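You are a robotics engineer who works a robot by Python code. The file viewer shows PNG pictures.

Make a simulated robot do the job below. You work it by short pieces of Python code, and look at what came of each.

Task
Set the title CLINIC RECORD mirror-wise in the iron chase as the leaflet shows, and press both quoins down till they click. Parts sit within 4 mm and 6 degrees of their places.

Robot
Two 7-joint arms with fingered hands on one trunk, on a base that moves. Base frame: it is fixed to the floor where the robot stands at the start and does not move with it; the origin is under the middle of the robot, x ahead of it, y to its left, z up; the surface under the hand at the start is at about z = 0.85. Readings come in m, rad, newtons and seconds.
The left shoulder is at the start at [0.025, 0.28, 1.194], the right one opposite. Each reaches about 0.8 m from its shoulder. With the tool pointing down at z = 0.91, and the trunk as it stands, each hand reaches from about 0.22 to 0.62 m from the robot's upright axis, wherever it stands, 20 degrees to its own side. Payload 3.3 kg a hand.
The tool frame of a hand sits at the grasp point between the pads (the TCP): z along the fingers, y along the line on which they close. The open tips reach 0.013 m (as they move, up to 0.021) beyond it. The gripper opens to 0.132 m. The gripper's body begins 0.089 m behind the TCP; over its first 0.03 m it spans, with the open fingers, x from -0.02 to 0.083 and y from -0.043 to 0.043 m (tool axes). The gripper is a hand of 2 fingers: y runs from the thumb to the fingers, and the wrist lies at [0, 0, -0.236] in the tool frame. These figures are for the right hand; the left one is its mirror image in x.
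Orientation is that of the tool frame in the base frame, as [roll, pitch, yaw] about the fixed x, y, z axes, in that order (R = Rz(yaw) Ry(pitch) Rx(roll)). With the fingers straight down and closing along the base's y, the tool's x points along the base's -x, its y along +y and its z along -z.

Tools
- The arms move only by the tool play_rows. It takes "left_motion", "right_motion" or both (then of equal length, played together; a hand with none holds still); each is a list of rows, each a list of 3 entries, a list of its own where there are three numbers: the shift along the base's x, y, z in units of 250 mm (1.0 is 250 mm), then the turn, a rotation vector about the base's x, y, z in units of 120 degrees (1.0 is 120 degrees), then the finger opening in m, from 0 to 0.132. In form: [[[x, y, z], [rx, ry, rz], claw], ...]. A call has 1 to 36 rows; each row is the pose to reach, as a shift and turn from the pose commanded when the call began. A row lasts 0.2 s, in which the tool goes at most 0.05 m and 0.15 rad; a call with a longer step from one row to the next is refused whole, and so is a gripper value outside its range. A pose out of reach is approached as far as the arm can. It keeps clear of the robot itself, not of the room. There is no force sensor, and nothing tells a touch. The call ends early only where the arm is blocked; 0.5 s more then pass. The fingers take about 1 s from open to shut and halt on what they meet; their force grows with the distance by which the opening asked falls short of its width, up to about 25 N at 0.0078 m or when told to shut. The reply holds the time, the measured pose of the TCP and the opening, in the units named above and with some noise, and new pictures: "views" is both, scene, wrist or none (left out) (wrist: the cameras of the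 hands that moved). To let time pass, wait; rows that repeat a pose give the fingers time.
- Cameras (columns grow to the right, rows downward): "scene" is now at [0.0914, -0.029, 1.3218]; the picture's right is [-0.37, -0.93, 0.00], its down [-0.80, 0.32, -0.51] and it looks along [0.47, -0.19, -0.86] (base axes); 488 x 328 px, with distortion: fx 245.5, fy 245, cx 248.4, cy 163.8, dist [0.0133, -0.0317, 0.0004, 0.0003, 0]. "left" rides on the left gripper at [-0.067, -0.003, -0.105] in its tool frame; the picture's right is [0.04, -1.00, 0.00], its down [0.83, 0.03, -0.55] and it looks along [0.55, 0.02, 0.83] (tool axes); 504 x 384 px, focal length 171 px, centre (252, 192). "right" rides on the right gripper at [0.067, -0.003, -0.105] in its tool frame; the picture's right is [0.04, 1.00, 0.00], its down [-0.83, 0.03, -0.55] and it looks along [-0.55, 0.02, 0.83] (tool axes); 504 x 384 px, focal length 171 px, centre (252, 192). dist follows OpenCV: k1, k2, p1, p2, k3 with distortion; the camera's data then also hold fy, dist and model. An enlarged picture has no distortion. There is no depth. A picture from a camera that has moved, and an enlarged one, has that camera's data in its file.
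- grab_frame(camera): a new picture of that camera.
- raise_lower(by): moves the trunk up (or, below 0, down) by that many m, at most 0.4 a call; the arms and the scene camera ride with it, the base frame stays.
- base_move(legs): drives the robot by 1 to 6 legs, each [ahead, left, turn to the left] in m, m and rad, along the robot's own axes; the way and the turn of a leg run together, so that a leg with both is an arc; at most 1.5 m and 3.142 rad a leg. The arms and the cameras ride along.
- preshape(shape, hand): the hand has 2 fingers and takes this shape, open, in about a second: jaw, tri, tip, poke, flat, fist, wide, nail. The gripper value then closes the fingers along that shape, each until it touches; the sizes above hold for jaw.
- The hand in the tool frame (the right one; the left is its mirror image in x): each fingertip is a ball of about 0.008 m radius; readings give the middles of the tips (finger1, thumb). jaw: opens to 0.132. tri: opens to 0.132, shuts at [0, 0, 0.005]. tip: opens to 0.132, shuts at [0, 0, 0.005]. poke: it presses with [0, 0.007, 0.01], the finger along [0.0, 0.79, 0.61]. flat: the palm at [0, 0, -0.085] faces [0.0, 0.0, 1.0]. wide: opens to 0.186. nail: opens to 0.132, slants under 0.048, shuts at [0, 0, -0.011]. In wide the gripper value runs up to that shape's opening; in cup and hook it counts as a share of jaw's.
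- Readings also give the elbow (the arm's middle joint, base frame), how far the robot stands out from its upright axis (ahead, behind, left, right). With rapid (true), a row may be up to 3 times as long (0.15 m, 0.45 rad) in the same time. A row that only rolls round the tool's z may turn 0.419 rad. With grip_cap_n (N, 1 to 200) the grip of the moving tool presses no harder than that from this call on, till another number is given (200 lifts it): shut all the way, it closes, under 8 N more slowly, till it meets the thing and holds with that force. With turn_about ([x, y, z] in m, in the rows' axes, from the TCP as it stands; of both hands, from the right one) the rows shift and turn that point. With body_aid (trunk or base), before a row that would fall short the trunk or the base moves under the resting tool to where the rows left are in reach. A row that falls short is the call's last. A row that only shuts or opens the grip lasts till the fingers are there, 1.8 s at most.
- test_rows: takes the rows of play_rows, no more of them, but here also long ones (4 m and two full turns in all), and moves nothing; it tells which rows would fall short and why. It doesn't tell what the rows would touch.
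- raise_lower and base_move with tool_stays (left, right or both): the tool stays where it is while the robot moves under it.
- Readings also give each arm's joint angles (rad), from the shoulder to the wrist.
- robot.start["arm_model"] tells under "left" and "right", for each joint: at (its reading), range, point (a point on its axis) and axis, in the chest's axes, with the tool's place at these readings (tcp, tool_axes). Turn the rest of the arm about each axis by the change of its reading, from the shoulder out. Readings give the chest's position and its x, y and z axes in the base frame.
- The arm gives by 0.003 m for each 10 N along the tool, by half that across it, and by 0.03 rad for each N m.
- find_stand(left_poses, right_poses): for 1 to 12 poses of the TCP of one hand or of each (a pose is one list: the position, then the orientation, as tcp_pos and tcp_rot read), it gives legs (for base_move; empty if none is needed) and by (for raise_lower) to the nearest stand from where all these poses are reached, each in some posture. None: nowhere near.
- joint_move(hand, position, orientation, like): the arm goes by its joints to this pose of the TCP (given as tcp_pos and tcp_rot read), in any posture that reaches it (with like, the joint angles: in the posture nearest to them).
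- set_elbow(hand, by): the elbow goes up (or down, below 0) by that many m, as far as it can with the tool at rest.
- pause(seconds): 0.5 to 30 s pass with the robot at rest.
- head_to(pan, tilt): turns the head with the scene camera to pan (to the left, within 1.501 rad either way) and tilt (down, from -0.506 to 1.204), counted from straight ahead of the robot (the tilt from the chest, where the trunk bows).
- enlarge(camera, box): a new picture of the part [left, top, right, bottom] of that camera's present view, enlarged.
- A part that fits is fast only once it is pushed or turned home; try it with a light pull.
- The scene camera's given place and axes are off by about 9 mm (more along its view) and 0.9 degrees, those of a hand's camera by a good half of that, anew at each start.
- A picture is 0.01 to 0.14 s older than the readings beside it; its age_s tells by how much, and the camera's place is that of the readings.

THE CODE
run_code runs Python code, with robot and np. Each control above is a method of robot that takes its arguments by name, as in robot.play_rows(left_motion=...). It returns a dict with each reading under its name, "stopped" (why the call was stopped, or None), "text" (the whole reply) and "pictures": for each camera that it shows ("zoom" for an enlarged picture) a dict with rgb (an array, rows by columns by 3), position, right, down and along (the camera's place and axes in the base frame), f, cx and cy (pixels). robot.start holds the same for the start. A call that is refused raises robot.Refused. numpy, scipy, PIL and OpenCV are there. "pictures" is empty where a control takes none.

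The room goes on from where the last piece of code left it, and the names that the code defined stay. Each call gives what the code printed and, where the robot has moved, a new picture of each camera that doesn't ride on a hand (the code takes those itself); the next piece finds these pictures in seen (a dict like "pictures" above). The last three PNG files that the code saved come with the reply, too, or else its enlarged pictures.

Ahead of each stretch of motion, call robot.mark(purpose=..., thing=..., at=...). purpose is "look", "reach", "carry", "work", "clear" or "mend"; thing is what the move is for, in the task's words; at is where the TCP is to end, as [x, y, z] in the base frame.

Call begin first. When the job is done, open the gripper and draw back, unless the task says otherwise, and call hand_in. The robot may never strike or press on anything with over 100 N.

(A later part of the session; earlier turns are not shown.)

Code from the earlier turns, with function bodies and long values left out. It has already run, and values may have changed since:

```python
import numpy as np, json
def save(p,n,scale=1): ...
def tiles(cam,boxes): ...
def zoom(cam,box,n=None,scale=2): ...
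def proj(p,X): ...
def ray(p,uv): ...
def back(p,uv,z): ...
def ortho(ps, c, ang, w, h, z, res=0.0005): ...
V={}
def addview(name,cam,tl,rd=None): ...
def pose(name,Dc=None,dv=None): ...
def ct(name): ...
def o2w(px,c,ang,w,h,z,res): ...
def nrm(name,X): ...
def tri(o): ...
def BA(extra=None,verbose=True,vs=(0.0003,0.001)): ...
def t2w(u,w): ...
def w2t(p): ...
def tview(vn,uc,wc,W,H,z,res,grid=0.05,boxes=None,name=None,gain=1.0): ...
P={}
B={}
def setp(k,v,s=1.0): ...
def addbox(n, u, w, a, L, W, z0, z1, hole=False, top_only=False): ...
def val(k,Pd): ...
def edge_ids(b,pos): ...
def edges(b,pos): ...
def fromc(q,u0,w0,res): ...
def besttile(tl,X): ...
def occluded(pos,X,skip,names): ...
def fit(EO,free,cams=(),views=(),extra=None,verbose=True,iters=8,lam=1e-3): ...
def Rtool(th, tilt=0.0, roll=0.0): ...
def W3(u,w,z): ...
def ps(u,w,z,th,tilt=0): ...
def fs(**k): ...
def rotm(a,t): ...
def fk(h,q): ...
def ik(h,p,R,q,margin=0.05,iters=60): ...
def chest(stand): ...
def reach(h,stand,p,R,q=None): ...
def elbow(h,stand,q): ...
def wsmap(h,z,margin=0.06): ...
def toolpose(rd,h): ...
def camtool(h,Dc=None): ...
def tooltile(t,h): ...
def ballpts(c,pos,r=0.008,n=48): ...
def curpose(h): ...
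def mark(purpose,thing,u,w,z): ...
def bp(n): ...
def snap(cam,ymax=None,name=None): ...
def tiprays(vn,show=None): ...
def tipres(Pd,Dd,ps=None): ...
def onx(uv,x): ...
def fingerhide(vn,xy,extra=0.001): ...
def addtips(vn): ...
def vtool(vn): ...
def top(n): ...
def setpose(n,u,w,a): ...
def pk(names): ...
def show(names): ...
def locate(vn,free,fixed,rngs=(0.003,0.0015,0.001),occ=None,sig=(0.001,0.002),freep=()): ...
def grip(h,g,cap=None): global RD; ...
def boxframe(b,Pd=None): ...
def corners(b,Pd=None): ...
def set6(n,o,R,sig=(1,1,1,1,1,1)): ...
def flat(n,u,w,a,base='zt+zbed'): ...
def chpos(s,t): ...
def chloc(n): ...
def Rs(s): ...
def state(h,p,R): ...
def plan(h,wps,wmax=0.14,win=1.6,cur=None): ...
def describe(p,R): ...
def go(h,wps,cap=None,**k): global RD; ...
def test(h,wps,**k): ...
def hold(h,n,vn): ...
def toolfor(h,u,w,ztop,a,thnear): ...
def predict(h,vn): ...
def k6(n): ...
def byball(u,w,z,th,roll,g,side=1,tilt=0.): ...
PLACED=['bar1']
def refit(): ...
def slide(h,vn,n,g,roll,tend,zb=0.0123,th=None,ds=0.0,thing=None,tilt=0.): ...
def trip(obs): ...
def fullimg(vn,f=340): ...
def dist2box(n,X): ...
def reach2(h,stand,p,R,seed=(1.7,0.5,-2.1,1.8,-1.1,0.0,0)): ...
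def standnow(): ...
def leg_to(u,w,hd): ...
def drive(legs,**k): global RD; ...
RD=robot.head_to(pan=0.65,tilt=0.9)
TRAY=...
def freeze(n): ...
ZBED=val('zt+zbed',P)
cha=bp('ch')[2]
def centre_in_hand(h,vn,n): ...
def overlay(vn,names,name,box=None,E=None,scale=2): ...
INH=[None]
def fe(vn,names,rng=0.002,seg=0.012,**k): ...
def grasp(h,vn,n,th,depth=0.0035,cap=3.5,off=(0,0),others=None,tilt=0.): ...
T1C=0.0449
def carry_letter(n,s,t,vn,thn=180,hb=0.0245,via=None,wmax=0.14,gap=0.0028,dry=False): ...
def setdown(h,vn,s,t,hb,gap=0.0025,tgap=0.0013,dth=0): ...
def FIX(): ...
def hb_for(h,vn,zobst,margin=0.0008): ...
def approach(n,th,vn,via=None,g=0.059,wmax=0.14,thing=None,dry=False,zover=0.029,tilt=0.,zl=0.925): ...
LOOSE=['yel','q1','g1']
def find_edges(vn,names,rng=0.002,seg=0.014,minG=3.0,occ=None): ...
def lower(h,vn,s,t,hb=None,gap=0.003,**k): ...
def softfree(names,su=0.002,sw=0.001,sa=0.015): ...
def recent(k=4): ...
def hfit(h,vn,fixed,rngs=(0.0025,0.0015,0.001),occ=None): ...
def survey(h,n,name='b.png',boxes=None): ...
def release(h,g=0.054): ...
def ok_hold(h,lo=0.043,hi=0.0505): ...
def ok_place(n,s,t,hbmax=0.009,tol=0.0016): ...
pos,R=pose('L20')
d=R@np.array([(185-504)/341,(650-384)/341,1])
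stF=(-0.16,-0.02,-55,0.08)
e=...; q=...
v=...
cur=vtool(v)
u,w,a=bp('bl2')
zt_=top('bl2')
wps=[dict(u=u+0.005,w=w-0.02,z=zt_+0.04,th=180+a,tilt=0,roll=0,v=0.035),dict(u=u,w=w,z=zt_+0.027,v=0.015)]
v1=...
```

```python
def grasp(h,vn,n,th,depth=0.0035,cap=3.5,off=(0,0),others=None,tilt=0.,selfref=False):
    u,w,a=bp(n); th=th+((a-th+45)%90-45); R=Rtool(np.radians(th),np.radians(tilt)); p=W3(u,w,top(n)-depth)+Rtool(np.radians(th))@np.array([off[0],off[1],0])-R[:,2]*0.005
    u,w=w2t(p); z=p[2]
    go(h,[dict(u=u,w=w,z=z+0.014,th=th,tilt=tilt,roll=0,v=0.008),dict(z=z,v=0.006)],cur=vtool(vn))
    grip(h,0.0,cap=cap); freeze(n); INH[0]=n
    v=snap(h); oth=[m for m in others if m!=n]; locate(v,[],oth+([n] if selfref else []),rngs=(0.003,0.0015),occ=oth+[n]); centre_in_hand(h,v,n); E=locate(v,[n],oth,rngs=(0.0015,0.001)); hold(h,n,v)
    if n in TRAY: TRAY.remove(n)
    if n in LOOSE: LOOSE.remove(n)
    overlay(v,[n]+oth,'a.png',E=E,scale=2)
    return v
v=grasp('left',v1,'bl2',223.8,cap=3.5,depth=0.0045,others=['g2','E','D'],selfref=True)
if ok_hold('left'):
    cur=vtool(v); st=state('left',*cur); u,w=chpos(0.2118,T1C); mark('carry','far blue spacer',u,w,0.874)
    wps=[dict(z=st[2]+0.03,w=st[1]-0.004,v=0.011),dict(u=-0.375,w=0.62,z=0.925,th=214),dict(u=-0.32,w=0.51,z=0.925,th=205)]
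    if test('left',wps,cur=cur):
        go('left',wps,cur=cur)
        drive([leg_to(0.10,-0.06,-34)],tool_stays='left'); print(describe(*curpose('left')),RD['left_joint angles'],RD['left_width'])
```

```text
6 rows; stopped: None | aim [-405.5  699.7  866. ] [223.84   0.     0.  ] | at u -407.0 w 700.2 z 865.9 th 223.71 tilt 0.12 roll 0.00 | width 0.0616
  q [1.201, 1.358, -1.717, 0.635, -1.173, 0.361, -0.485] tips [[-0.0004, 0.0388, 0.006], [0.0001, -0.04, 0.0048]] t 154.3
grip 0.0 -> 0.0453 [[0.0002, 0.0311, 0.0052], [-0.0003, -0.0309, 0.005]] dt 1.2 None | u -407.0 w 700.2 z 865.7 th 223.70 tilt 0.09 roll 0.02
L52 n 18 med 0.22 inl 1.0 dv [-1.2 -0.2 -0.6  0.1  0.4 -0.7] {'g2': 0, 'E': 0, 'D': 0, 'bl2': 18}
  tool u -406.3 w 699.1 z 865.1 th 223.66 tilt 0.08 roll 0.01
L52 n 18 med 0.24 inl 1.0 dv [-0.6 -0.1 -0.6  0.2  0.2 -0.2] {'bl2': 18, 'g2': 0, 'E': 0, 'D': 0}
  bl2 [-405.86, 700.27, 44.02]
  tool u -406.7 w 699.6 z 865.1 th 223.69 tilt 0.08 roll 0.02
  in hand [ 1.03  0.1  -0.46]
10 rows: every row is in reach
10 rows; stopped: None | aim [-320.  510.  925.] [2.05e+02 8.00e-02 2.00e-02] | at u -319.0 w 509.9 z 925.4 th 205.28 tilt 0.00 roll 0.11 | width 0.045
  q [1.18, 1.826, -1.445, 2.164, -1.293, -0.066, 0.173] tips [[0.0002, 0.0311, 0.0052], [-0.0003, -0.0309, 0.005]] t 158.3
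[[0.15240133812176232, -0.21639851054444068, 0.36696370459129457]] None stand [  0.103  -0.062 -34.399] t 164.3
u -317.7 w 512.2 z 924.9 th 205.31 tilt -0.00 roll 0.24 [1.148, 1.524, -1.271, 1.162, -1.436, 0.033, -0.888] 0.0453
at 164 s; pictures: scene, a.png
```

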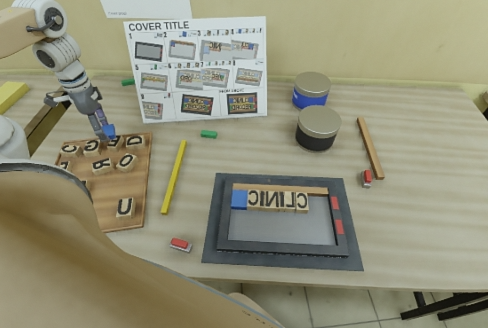

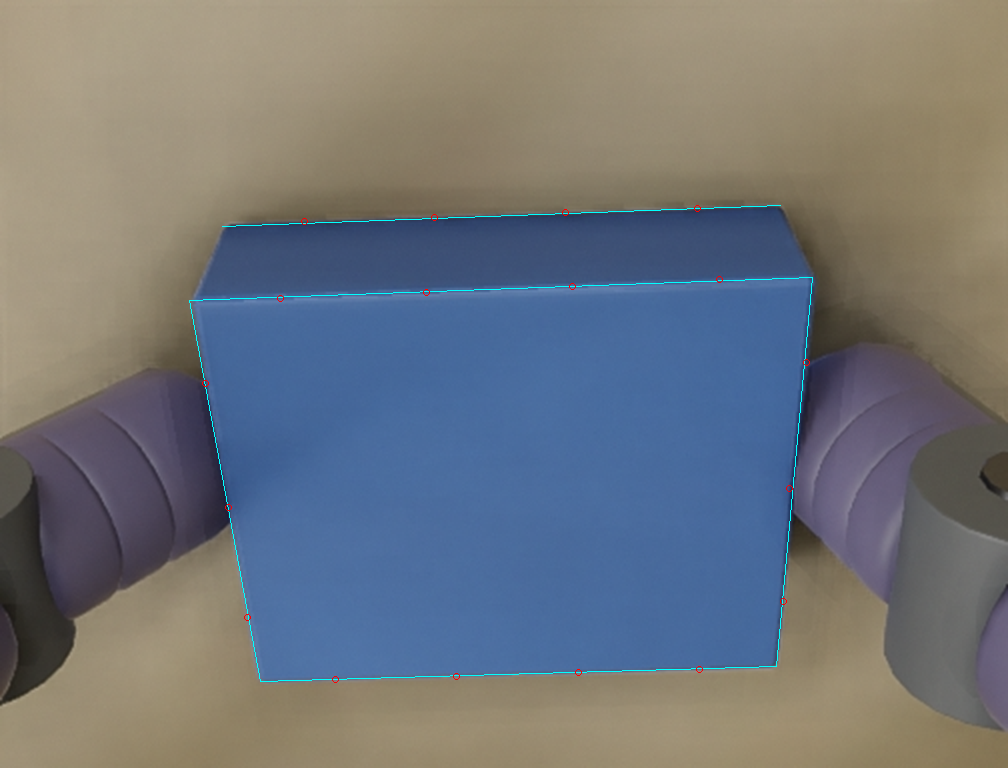

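```python
def rowcheck(names,name='c.png',vn=None,extra=('q1','q2','bar2','yel','g1'),z=None):
    s=vn or snap('scene'); fr=softfree(names); base=['ch','mat']+[m for m in PLACED if m not in names]+[m for m in extra if m not in PLACED and m!=INH[0]]; V[s]['sig']=[.0012]*3+[.002]*3
    for rng in (0.004,0.002): E=fe(s,base,rng,seg=0.008,occ=base+fr); fit(E,[],views=[s],iters=2,verbose=False)
    for rng in (0.002,0.0012,0.001): E=fe(s,base+fr,rng,seg=0.008); e,sd=fit(E,pk(fr),views=[s],iters=3,verbose=False)
    print(s,'med',round(np.median(np.abs(e)),2),{m:np.round(np.array(chloc(m))*[1e3,1e3,1],1).tolist() for m in fr})
    u,w,_=bp('ch'); tview(s,u,w,0.32,0.21,z or ZBED+P['hL'],0.0002,grid=None,name=name); return s
s=rowcheck(['bl1','Cc','Ib','N','Ia','L','Cb'])
def carry_from_here(n,s,t,thn,hb,via,a=None,wmax=0.14,thing=None,cur=None):
    h='left'; u,w=chpos(s,t); ht=val(B[n]['z1'],P)-val(B[n]['z0'],P); a=cha if a is None else a
    tg=min([toolfor(h,u,w,ZBED+hb+ht,a+k,thn) for k in (0,180)],key=lambda d:abs(d['th']-thn))
    cur=cur or curpose(h); st=state(h,*cur); pts=[st[:2]]+[np.array(p) for p in via]+[np.array([tg['u'],tg['w']])]; ln=np.cumsum([0]+[np.linalg.norm(b-a) for a,b in zip(pts[:-1],pts[1:])]); wps=[]
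    for p,l in list(zip(pts,ln))[1:-1]: wps.append(dict(u=p[0],w=p[1],z=0.925,th=st[3]+(tg['th']-st[3])*l/ln[-1]))
    wps+=[dict(tg,z=max(0.915,tg['z']+0.008)),dict(tg,v=0.012)]
    if not test(h,wps,cur=cur,wmax=wmax): return None
    go(h,wps,cur=cur,wmax=wmax); v=snap(h); hfit(h,v,FIX()); tview(v,u,w,0.2,0.14,top(n)+P[n+'.dz'],0.0002,boxes=[n,'ch']+PLACED,name='b.png'); return v
v2=carry_from_here('bl2',0.217,T1C+0.0235,180,0.026,[(-0.08,0.44)])
```

```text
S53 med 0.27 {'bl1': [20.7, 44.7, 0.1], 'Cc': [55.7, 45.6, -0.4], 'Ib': [78.4, 46.5, 0.0], 'N': [102.9, 47.2, -0.1], 'Ia': [128.7, 46.3, -0.2], 'L': [148.2, 45.9, -0.5], 'Cb': [178.2, 47.5, -1.1]}
19 rows: every row is in reach
19 rows; stopped: None | aim [273.8 320.1 898.4] [1.7974e+02 8.0000e-02 2.0000e-02] | at u 274.0 w 319.4 z 899.2 th 179.90 tilt 0.13 roll 0.18 | width 0.0449
  q [1.653, -0.047, -2.0, 1.272, -1.171, 0.185, 0.37] tips [[0.0002, 0.0311, 0.0052], [-0.0003, -0.0309, 0.005]] t 169.2
L54 n 108 med 0.32 inl 0.97 dv [ 0.1 -1.3 -0.8 -0.3 -0.9  0.2] own 28
  held bl2 s 219.12 t 68.36 a -0.09 bottom over bed 25.35 tx -0.07 ty 1.70 | tool u 275.2 w 320.2 z 898.5 th 179.91 tilt 0.13 roll 0.23
  row {'N': [102.9, 47.2, -0.1], 'Ia': [128.3, 45.6, 0.0], 'L': [148.4, 45.4, -0.8], 'Cb': [178.4, 47.2, -0.9]}
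  in hand [1.77 0.16 0.23]
at 169 s; pictures: scene, c.png, b.png
```

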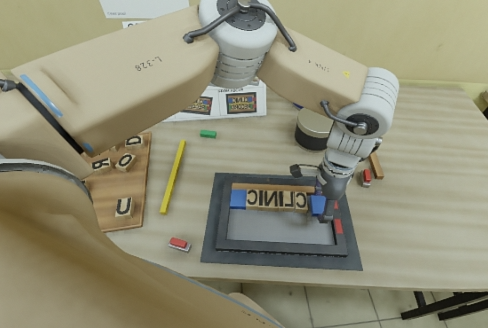

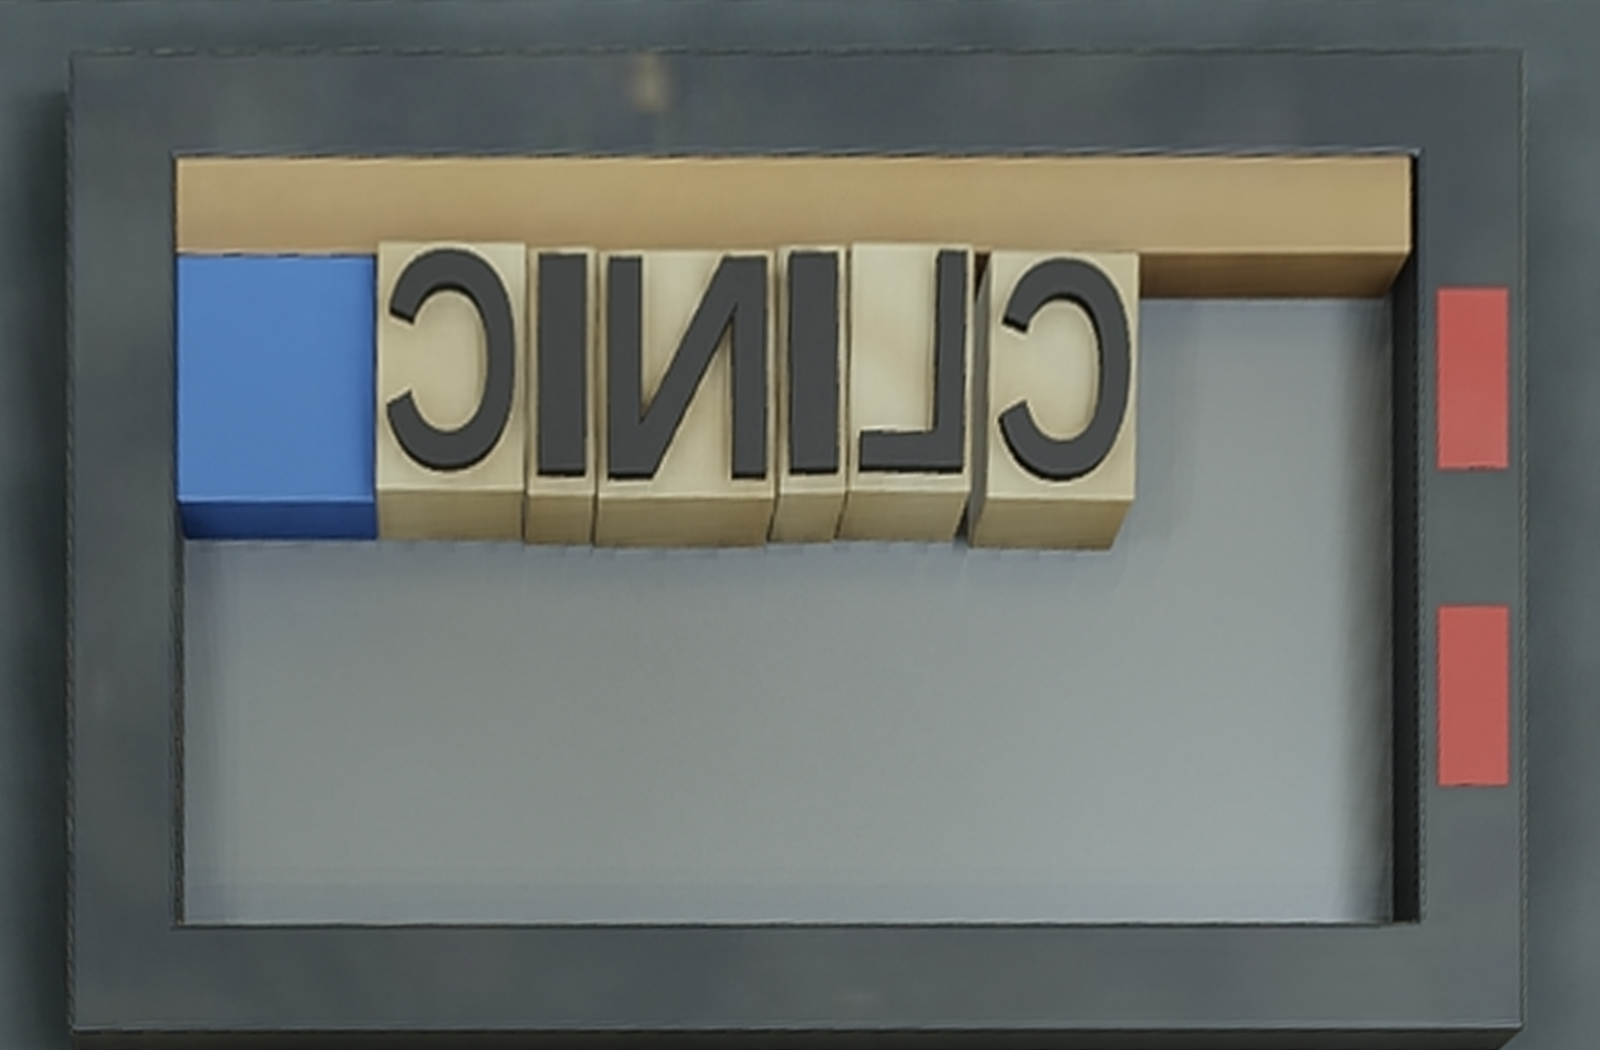

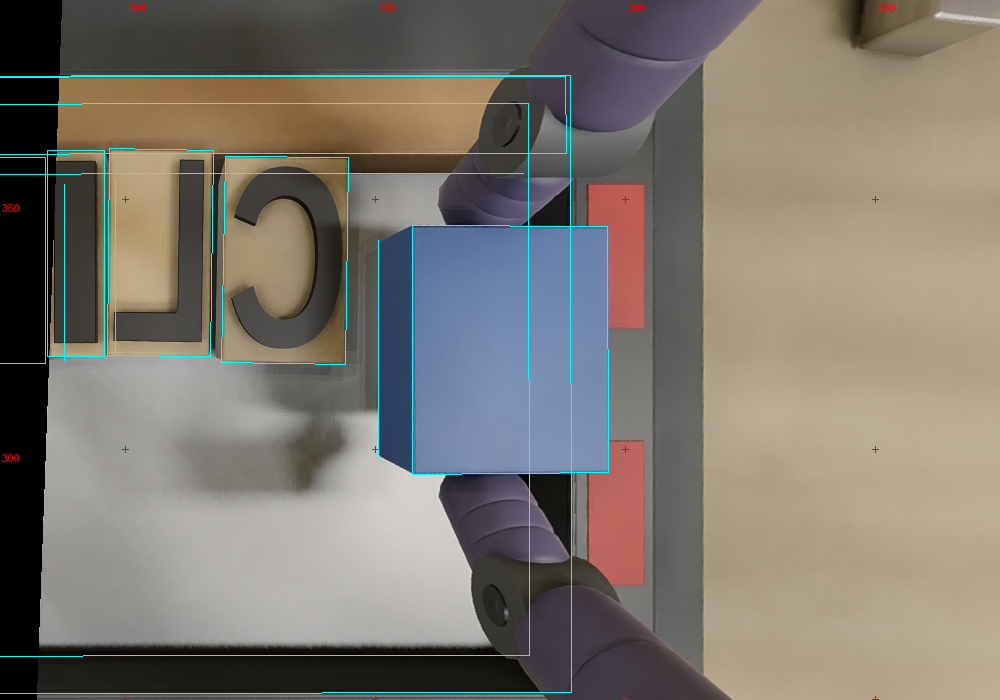

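```python
v=lower('left',v2,0.2105,T1C+0.0228,hb=0.0004,gap=0.0055,tgap=0.0008)
```

```text
hb 0.4
8 rows; stopped: None | aim [266.6 320.8 873.5] [1.8001e+02 1.3000e-01 2.3000e-01] | at u 264.7 w 319.2 z 874.7 th 179.84 tilt 0.25 roll 0.17 | width 0.0449
  q [1.602, -0.026, -2.023, 1.279, -1.136, 0.138, 0.361] tips [[0.0002, 0.0311, 0.0052], [-0.0003, -0.0309, 0.005]] t 171.1
L55 n 106 med 0.46 inl 0.91 dv [ 1.4 -2.1 -0.3  2.4 -2.8  1.3] own 19
  held bl2 s 209.66 t 66.93 a 0.11 bottom over bed 0.98 tx -0.04 ty 0.74 | tool u 265.7 w 321.6 z 874.2 th 179.92 tilt 0.06 roll 0.26
  row {'N': [102.6, 47.2, 0.8], 'Ia': [128.2, 45.9, -0.3], 'L': [147.0, 45.3, -0.5], 'Cb': [178.8, 47.0, -0.7]}
  in hand [1.76 0.15 0.32]
at 171 s; pictures: scene, a.png
```

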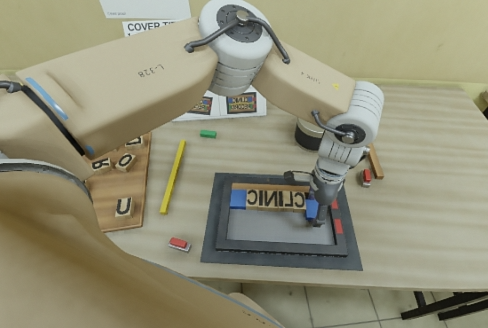

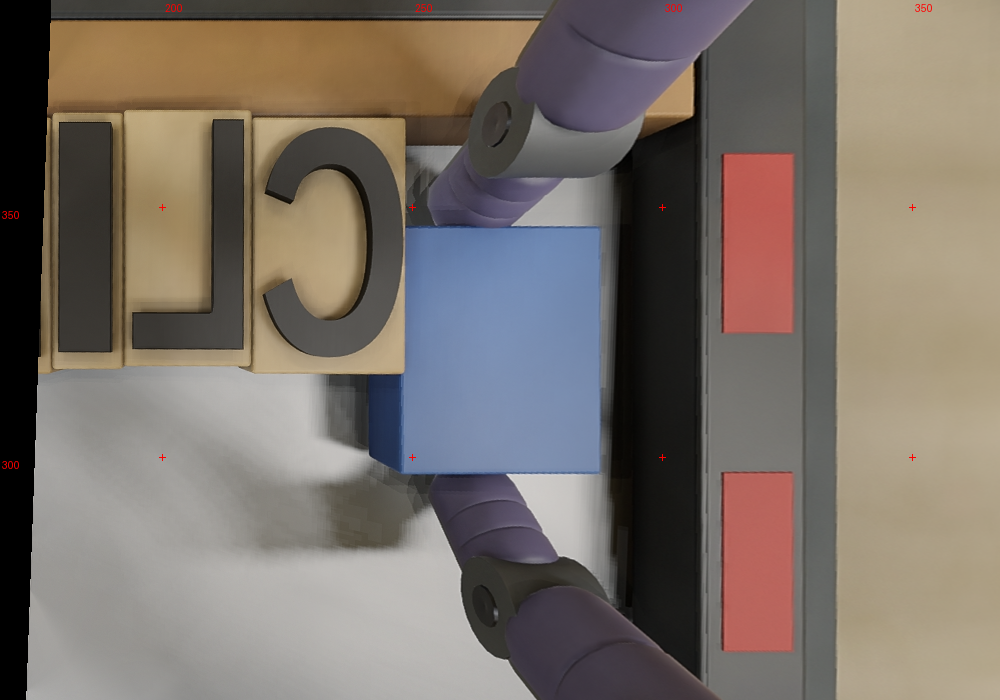

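```python
def setloc(m,s_,t_,da=0): setpose(m,*chpos(s_/1e3,t_/1e3),cha+90*round((bp(m)[2]-cha)/90)+da)
setloc('Cb',174.8,47.0); setloc('L',147.3,45.3)
if slide('left',v,'bl2',0.053,11,T1C-0.0003,thing='far blue spacer'):
    INH[0]=None; PLACED.append('bl2'); v=survey('left','bl2')
```

```text
7 rows: every row is in reach
grip 0.053 -> 0.052 [[0.0004, 0.0352, 0.0056], [0.0001, -0.0359, 0.0052]] dt 1.0 None | u 266.5 w 321.0 z 873.7 th 179.88 tilt 0.15 roll 0.16
7 rows; stopped: None | aim [267.5 344.6 881.6] [179.92   0.    11.  ] | at u 265.3 w 342.4 z 881.2 th 179.91 tilt -0.10 roll 10.81 | width 0.052
  q [1.63, -0.082, -2.056, 1.321, -1.189, -0.009, 0.452] tips [[0.0004, 0.0352, 0.0056], [0.0001, -0.0359, 0.0052]] t 174.0
L56 med 0.62 inl 0.9 tool u 267.6 w 343.7 z 881.1 th 179.91 tilt -0.15 roll 10.89
  row {'N': [102.6, 47.2, 0.8], 'Ia': [128.4, 45.9, -0.1], 'L': [147.4, 45.3, 0.6], 'Cb': [174.2, 46.6, -0.1], 'bl2': [209.5, 44.4, -0.5]}
at 174 s; pictures: scene, b.png
```

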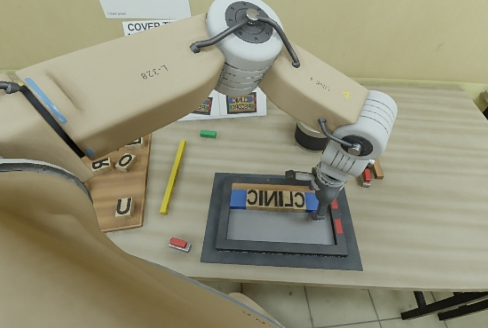

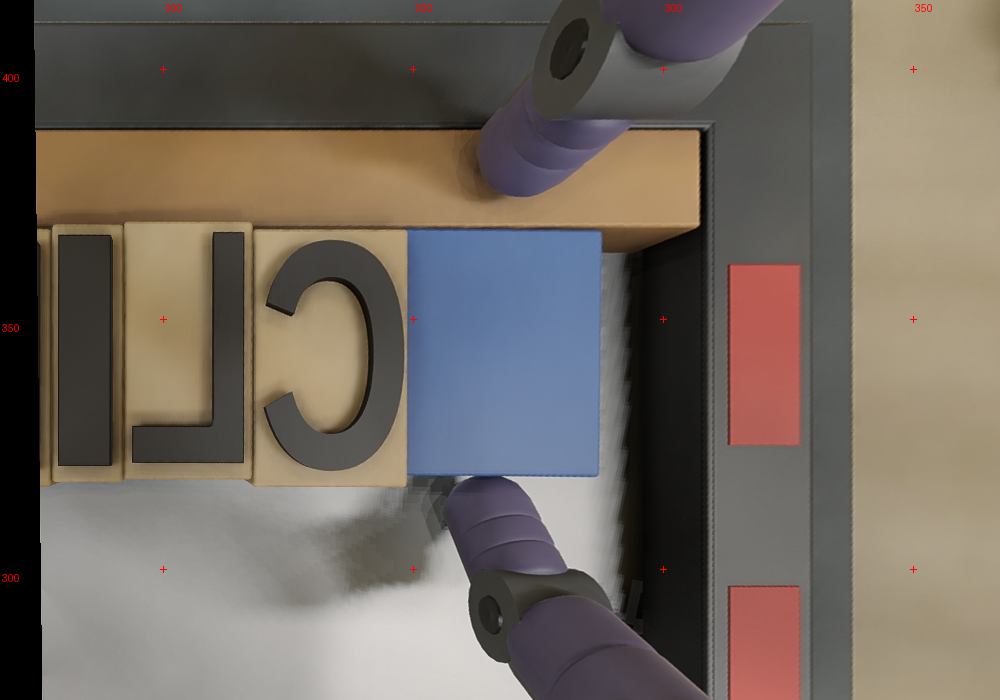

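```python
setloc('N',102.7,46.6)
v1=approach('yel',270,v,via=[(0.05,0.40)],g=0.028,thing='yellow strip')
save(robot.grab_frame(camera='left')['pictures']['left'],'a.png',2)
```

```text
16 rows: every row is in reach
16 rows; stopped: None | aim [-109.1  421.5  894.5] [270.36   0.     0.  ] | at u -109.4 w 423.4 z 895.0 th 270.41 tilt -0.04 roll -0.01 | width 0.027
  q [1.728, 1.304, -2.054, 2.011, -1.239, -0.11, 1.288] tips [[0.0009, 0.0218, 0.0054], [-0.0002, -0.0225, 0.0049]] t 178.3
L57 n 69 med 0.48 inl 0.86 dv [-0.7 -0.8 -0.4 -2.2  0.3  0.6] {'Ca': 0, 'G': 4, 'E': 10, 'D': 0, 'F': 0, 'Ra': 4, 'O': 15, 'P': 0, 'Rb': 0, 'U': 0, 'q1': 0, 'g1': 11, 'yel': 15}
  tool u -108.2 w 423.2 z 894.6 th 270.45 tilt -0.00 roll -0.13
L57 n 68 med 0.42 inl 0.99 dv [-0.8 -0.8 -0.4 -2.3  0.5  0.2] {'yel': 15, 'Ca': 0, 'G': 5, 'E': 12, 'D': 0, 'F': 0, 'Ra': 6, 'O': 18, 'P': 0, 'Rb': 0, 'U': 0, 'q1': 0, 'g1': 11}
  yel [-109.04, 421.57, 0.26]
  tool u -108.1 w 423.1 z 894.6 th 270.43 tilt -0.01 roll -0.14
at 178 s; pictures: scene, b.png, a.png
```

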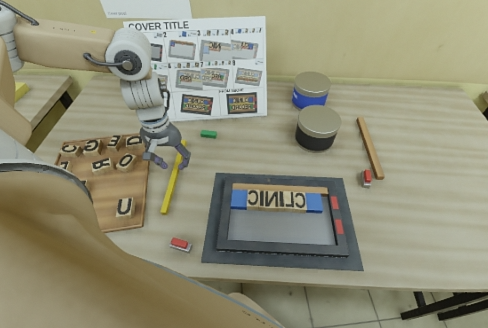

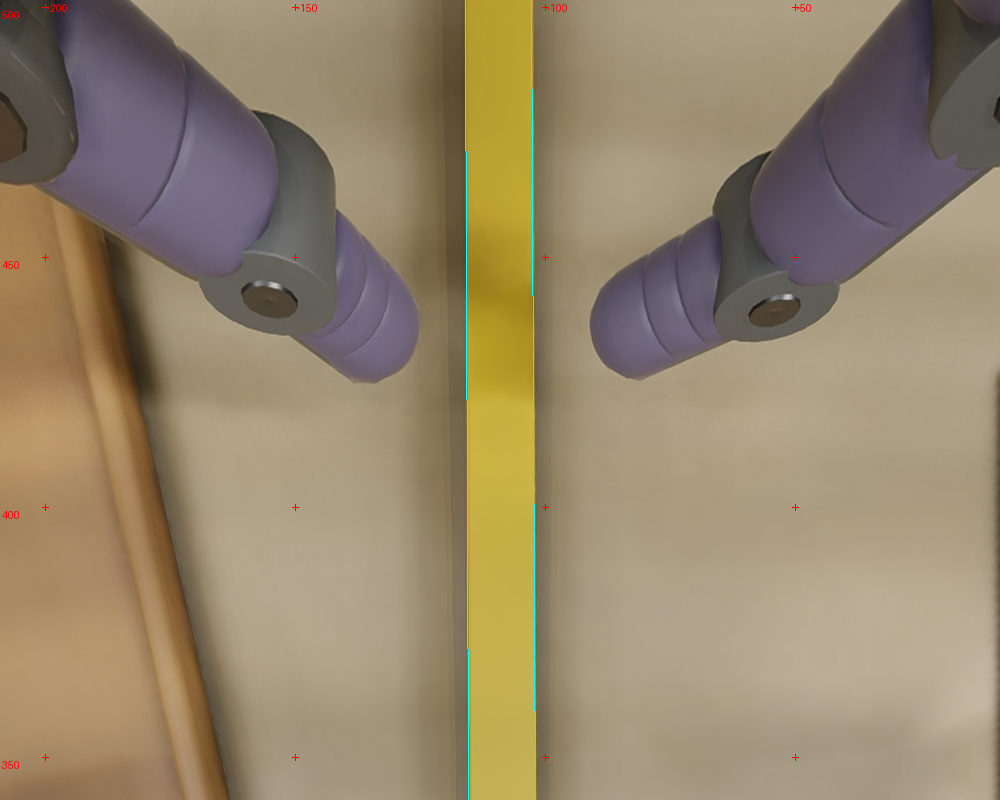

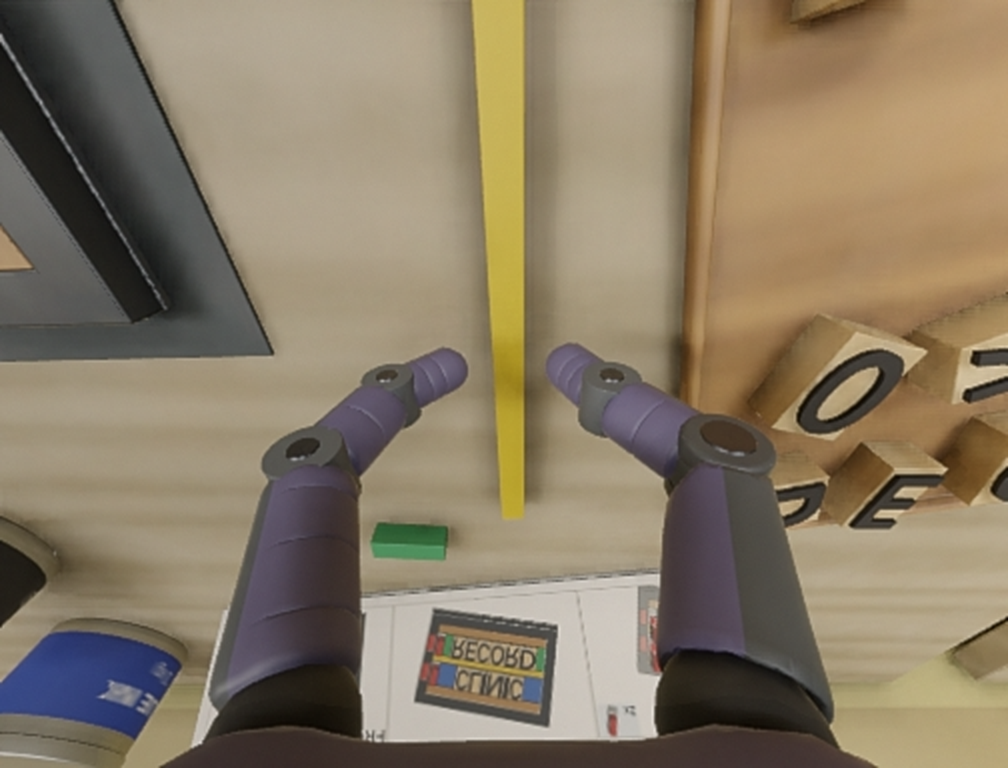

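```python
v=grasp('left',v1,'yel',270,cap=4.5,depth=0.0055,others=TRAY+LOOSE+['mat','ch'])
print(RD['left_width'])
if 0.008<RD['left_width']<0.0145:
    cur=vtool(v); st=state('left',*cur); u,w=chpos(P['chW']/2,0.108)
    tg=min([toolfor('left',u,w,ZBED+0.027+P['hF'],cha+k,180) for k in (90,270)],key=lambda d:abs(d['th']-180)); print(tg)
    wps=[dict(z=0.895,v=0.01),dict(u=-0.085,w=0.418,z=0.917,th=264,v=0.02),dict(u=0.05,w=0.37,z=0.92,th=222),dict(tg,z=0.917),dict(tg,v=0.011)]
    if test('left',wps,cur=cur):
        mark('carry','yellow strip',u,w,0.873); go('left',wps,cur=cur)
        def barfit(h,n,name='b.png',fixed=None):
            v=snap(h); s=snap('scene'); hfit(h,v,FIX()); V[s]['sig']=[.0012]*3+[.002]*3; fx=fixed or FIX()
            for rng in (0.004,0.002): E=fe(s,fx,rng,seg=0.008,occ=fx+[n]); fit(E,[],views=[s],iters=2,verbose=False)
            for k,s_ in zip(('u','w','a','dz','tx','ty'),(.002,.002,.03,.001,.05,.03)): setp(n+'.'+k,P[n+'.'+k],s_)
            for rng in (0.002,0.001):
                E=fe(v,fx+[n],rng,seg=0.008)+fe(s,fx+[n],rng,seg=0.008); e,sd=fit(E,pk([n])+k6(n),views=[v,s],iters=3,verbose=False)
            s_,t_,a_=chloc(n); print('  both views: s %.2f (mid %.2f) t %.2f a %.2f bottom %.2f tx %.2f ty %.2f'%(s_*1e3,P['chW']*500,t_*1e3,a_,(val(B[n]['z0'],P)+P[n+'.dz']-ZBED)*1e3,np.degrees(P[n+'.tx']),np.degrees(P[n+'.ty'])),'sd',round(sd[n+'.u']*1e3,2),[(o[0],o[2],round(x,1)) for o,x in zip(E,e) if o[1]==n and o[2] in (0,2,4,6)])
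            hold(h,n,v); u,w,_=bp(n); tview(s,0.185,w,0.32,0.12,top(n)+P[n+'.dz'],0.0002,boxes=[n,'ch'],name=name); return v
        v2=barfit('left','yel')
```

```text
6 rows; stopped: None | aim [-109.   421.6  865. ] [270.26   0.     0.  ] | at u -109.5 w 420.3 z 866.2 th 270.01 tilt 0.30 roll 0.06 | width 0.027
  q [1.635, 1.279, -2.079, 1.97, -1.136, -0.166, 1.253] tips [[0.0009, 0.0218, 0.0054], [-0.0002, -0.0225, 0.0049]] t 180.0
grip 0.0 -> 0.0103 [[-0.0004, 0.0134, 0.0053], [0.0005, -0.0124, 0.0041]] dt 1.2 None | u -110.5 w 420.3 z 866.2 th 270.03 tilt 0.19 roll -0.03
L58 n 43 med 0.58 inl 0.98 dv [ 0.2 -1.2 -0.7  0.7  0.2  0.4] {'Ca': 0, 'G': 0, 'E': 10, 'D': 2, 'F': 0, 'Ra': 1, 'O': 16, 'P': 0, 'Rb': 0, 'U': 0, 'q1': 0, 'g1': 7, 'mat': 6, 'ch': 0}
  tool u -109.6 w 420.9 z 865.5 th 270.06 tilt 0.16 roll -0.00
L58 n 58 med 0.61 inl 0.98 dv [ 0.2 -1.3 -0.8  0.8  0.1  0.5] {'yel': 15, 'Ca': 0, 'G': 0, 'E': 10, 'D': 2, 'F': 0, 'Ra': 1, 'O': 16, 'P': 0, 'Rb': 0, 'U': 0, 'q1': 0, 'g1': 7, 'mat': 6, 'ch': 0}
  yel [-110.01, 421.98, 0.08]
  tool u -109.5 w 421.0 z 865.4 th 270.06 tilt 0.17 roll 0.00
  in hand [ 1.02 -0.48 -0.1 ]
0.0103
{'u': 0.18253089831439617, 'w': 0.2797697656334459, 'z': 0.8997873028209322, 'th': 180.04838212953126, 'tilt': 0.16546913229403915, 'roll': 0.0037878353171798052}
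19 rows: every row is in reach
19 rows; stopped: None | aim [182.5 279.8 899.8] [1.8005e+02 1.7000e-01 0.0000e+00] | at u 183.2 w 278.2 z 900.0 th 180.22 tilt 0.36 roll -0.03 | width 0.01
  q [1.672, 0.204, -1.95, 1.873, -1.194, -0.026, 0.679] tips [[-0.0004, 0.0134, 0.0053], [-0.0003, -0.013, 0.0049]] t 185.5
L59 n 152 med 0.41 inl 0.89 dv [-0.4 -2.   1.3  2.7 -3.   0.5] own 16
  held yel s 126.91 t 108.95 a -89.77 bottom over bed 28.64 tx -0.03 ty -0.01 | tool u 184.8 w 278.8 z 901.1 th 180.24 tilt 0.15 roll 0.07
  row {'Ia': [128.7, 46.2, 0.0], 'L': [146.7, 46.0, 0.2], 'Cb': [174.2, 47.0, -0.1], 'bl2': [210.0, 44.6, -0.1]}
  in hand [-0.05 -0.49 -0.44]
  both views: s 127.12 (mid 125.67) t 108.92 a -89.80 bottom 29.01 tx -0.25 ty 0.27 sd 0.24 [('L59', 0, np.float64(0.2)), ('L59', 0, np.float64(0.0)), ('S60', 0, np.float64(-0.3)), ('S60', 0, np.float64(-0.3)), ('S60', 2, np.float64(-0.2)), ('S60', 2, np.float64(-0.1))]
  in hand [ 0.19 -0.49 -0.81]
at 185 s; pictures: scene, a.png, b.png
```

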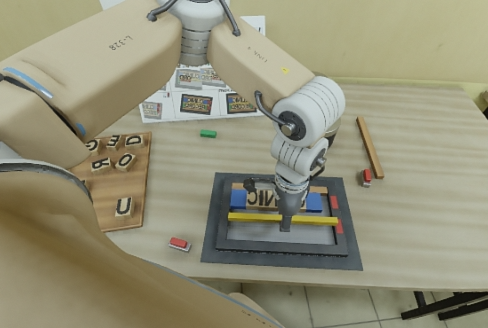

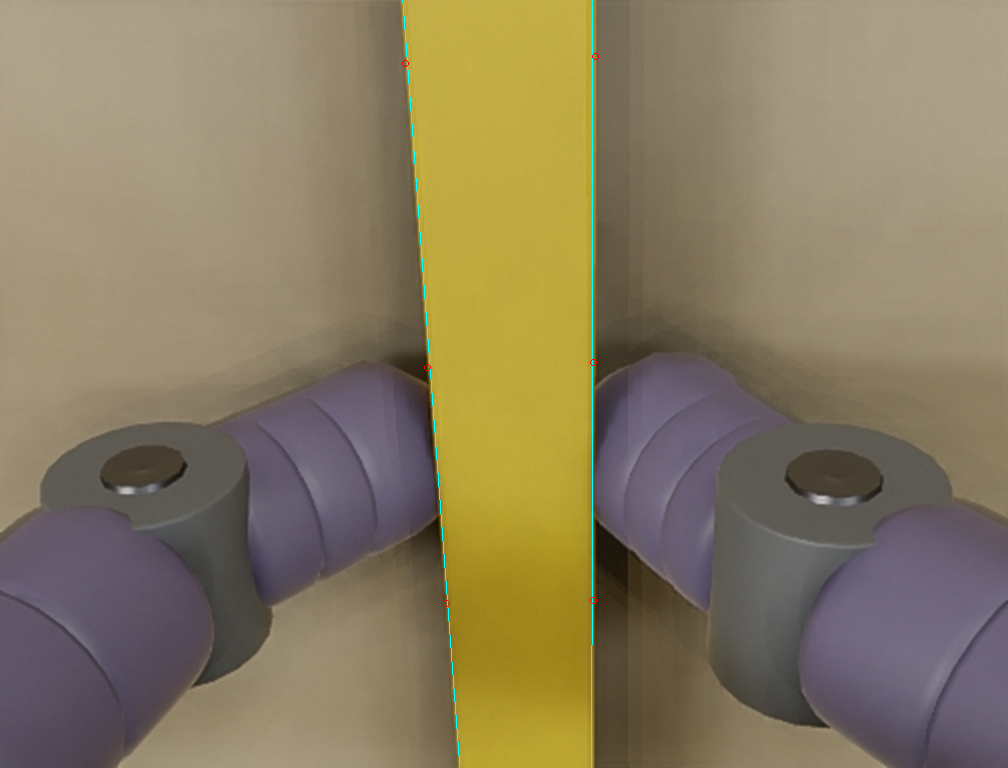

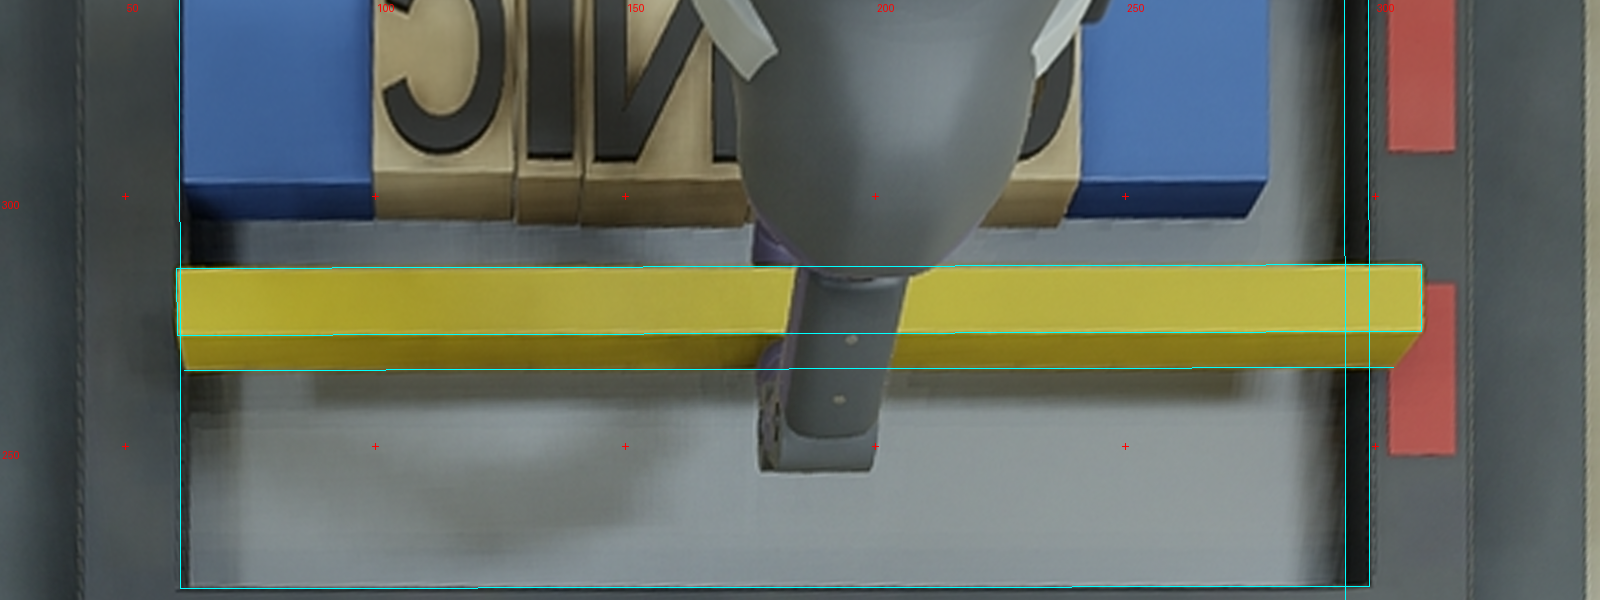

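```python
setdown('left',v2,P['chW']/2,0.1085,0.0005,gap=0,tgap=0)
v=barfit('left','yel')
```

```text
8 rows; stopped: None | aim [183.4 279.3 872.6] [1.8002e+02 1.6000e-01 5.0000e-02] | at u 181.0 w 276.8 z 871.7 th 180.20 tilt 0.41 roll -0.04 | width 0.01
  q [1.602, 0.195, -1.988, 1.824, -1.159, -0.087, 0.641] tips [[-0.0004, 0.0134, 0.0053], [-0.0003, -0.013, 0.0049]] t 187.4
L61 n 117 med 0.33 inl 0.85 dv [ 1.3 -2.3  0.3  1.5 -1.1  1.6] own 16
  held yel s 124.34 t 108.68 a -89.86 bottom over bed 0.06 tx 0.11 ty 0.17 | tool u 182.5 w 279.0 z 871.8 th 180.29 tilt 0.30 roll -0.02
  row {'Ia': [126.7, 46.5, 0.1], 'L': [146.4, 46.2, 0.2], 'Cb': [172.3, 46.9, -0.0], 'bl2': [209.7, 44.4, 0.1]}
  in hand [-0.25 -0.54 -1.14]
  both views: s 125.22 (mid 125.67) t 108.70 a -89.87 bottom -0.18 tx 0.02 ty 0.30 sd 0.24 [('L61', 0, np.float64(0.1)), ('L61', 0, np.float64(-0.0)), ('S62', 0, np.float64(-0.2)), ('S62', 0, np.float64(-0.2)), ('S62', 2, np.float64(-0.0)), ('S62', 2, np.float64(-0.1))]
  in hand [ 0.64 -0.52 -0.89]
at 187 s; pictures: scene, b.png
```

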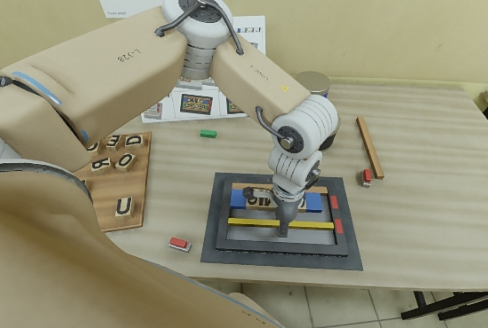

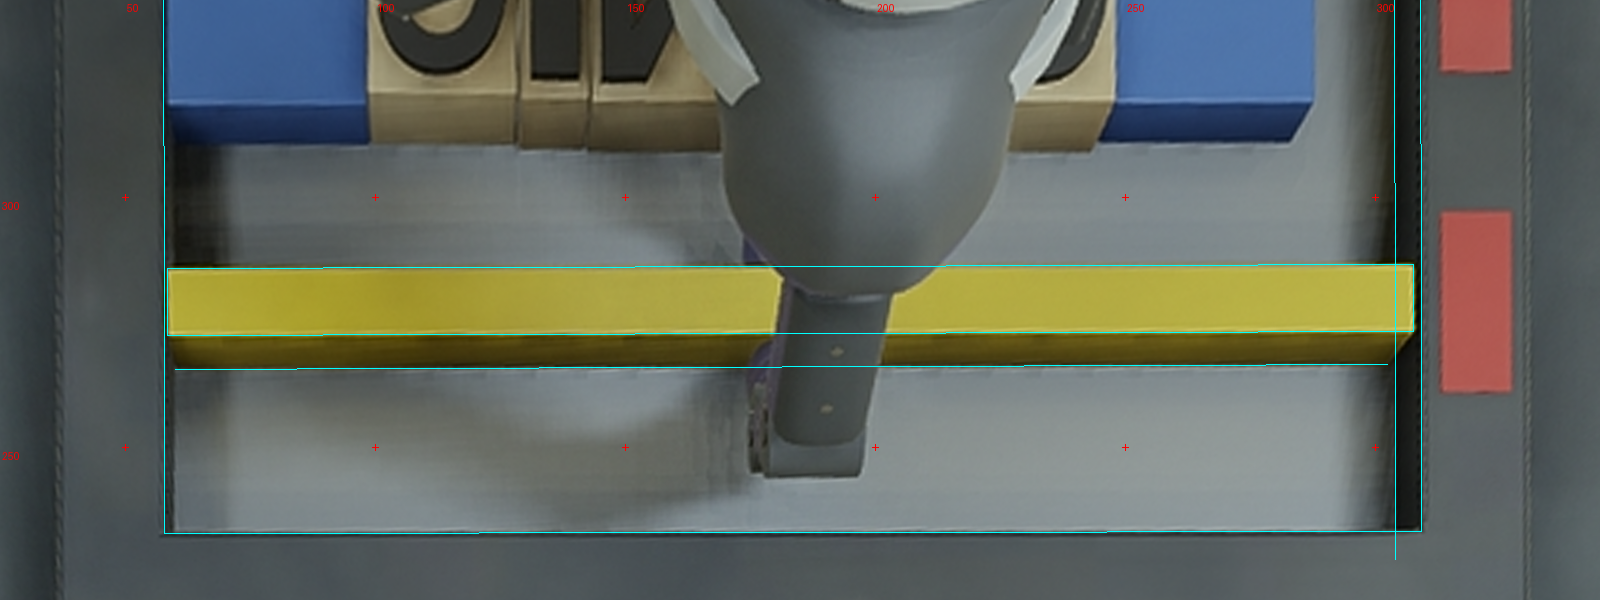

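```python
cur=vtool(v); s0,t0,_=chloc('yel'); u1,w1=chpos(P['chW']/2,t0+0.0067+0.008+0.006); u2,w2=chpos(P['chW']/2,0.0694+0.01336+0.0072); zp=ZBED+0.011+0.005; st=state('left',*cur)
wps=[dict(z=ZBED+0.042,v=0.01,g=0.019),dict(u=u1,w=(w1+st[1])/2,z=ZBED+0.046,th=222,tilt=0,roll=0,g=0.10),dict(u=u1,w=w1,z=ZBED+0.04,th=270+cha),dict(z=zp,v=0.008),dict(u=u2,w=w2,v=0.007)]
if test('left',wps,cur=cur,wmax=0.147):
    grip('left',0.019); mark('work','yellow strip',u2,w2,zp); go('left',wps,cur=cur,wmax=0.147)
    INH[0]=None; flat('yel',*chpos(s0,0.0762),cha+90); PLACED.append('yel')
    for m,s_ in {'Cc':55.7,'Ib':78.4,'N':102.6,'Ia':128.0,'L':147.2,'Cb':174.4}.items(): setloc(m,s_,45.0)
    v=snap('left'); rowcheck(['bl1','Cc','Ib','N','Ia','L','Cb','bl2','yel'],vn=v,name='a.png'); print(describe(*vtool(v)))
    s=rowcheck(['bl1','Cc','Ib','N','Ia','L','Cb','bl2','yel'])
```

```text
24 rows: every row is in reach
grip 0.019 -> 0.0188 [[0.0005, 0.0151, 0.0047], [0.0003, -0.0162, 0.0039]] dt 2.1 None | u 179.9 w 279.3 z 871.3 th 180.20 tilt 0.30 roll 0.03
24 rows; stopped: None | aim [183.5 298.3 873.6] [270.06   0.     0.  ] | at u 180.6 w 298.1 z 871.4 th 269.87 tilt -0.23 roll 0.09 | width 0.094
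  q [1.59, 0.234, -1.957, 1.765, -1.19, -0.063, 2.115] tips [[0.0002, 0.0565, 0.0051], [-0.0001, -0.0575, 0.0039]] t 194.8
L63 med 0.45 {'bl1': [20.6, 45.4, 0.1], 'Cc': [56.4, 45.0, 0.3], 'Ib': [78.3, 46.5, 0.7], 'N': [102.7, 46.6, 0.5], 'Ia': [128.1, 46.6, 0.1], 'L': [146.7, 46.7, -0.1], 'Cb': [173.7, 46.4, 1.6], 'bl2': [209.7, 44.4, 0.1], 'yel': [125.4, 77.0, 90.0]}
u 182.4 w 298.1 z 872.4 th 269.87 tilt -0.19 roll 0.23
S64 med 0.25 {'bl1': [20.7, 44.9, 0.1], 'Cc': [55.9, 45.5, 0.3], 'Ib': [77.4, 45.8, 0.7], 'N': [103.3, 45.6, 0.6], 'Ia': [128.1, 45.7, 0.1], 'L': [147.6, 45.7, -0.0], 'Cb': [173.8, 45.5, 1.6], 'bl2': [210.0, 44.3, -0.2], 'yel': [125.4, 76.5, -89.9]}
at 195 s; pictures: scene, a.png, c.png
```

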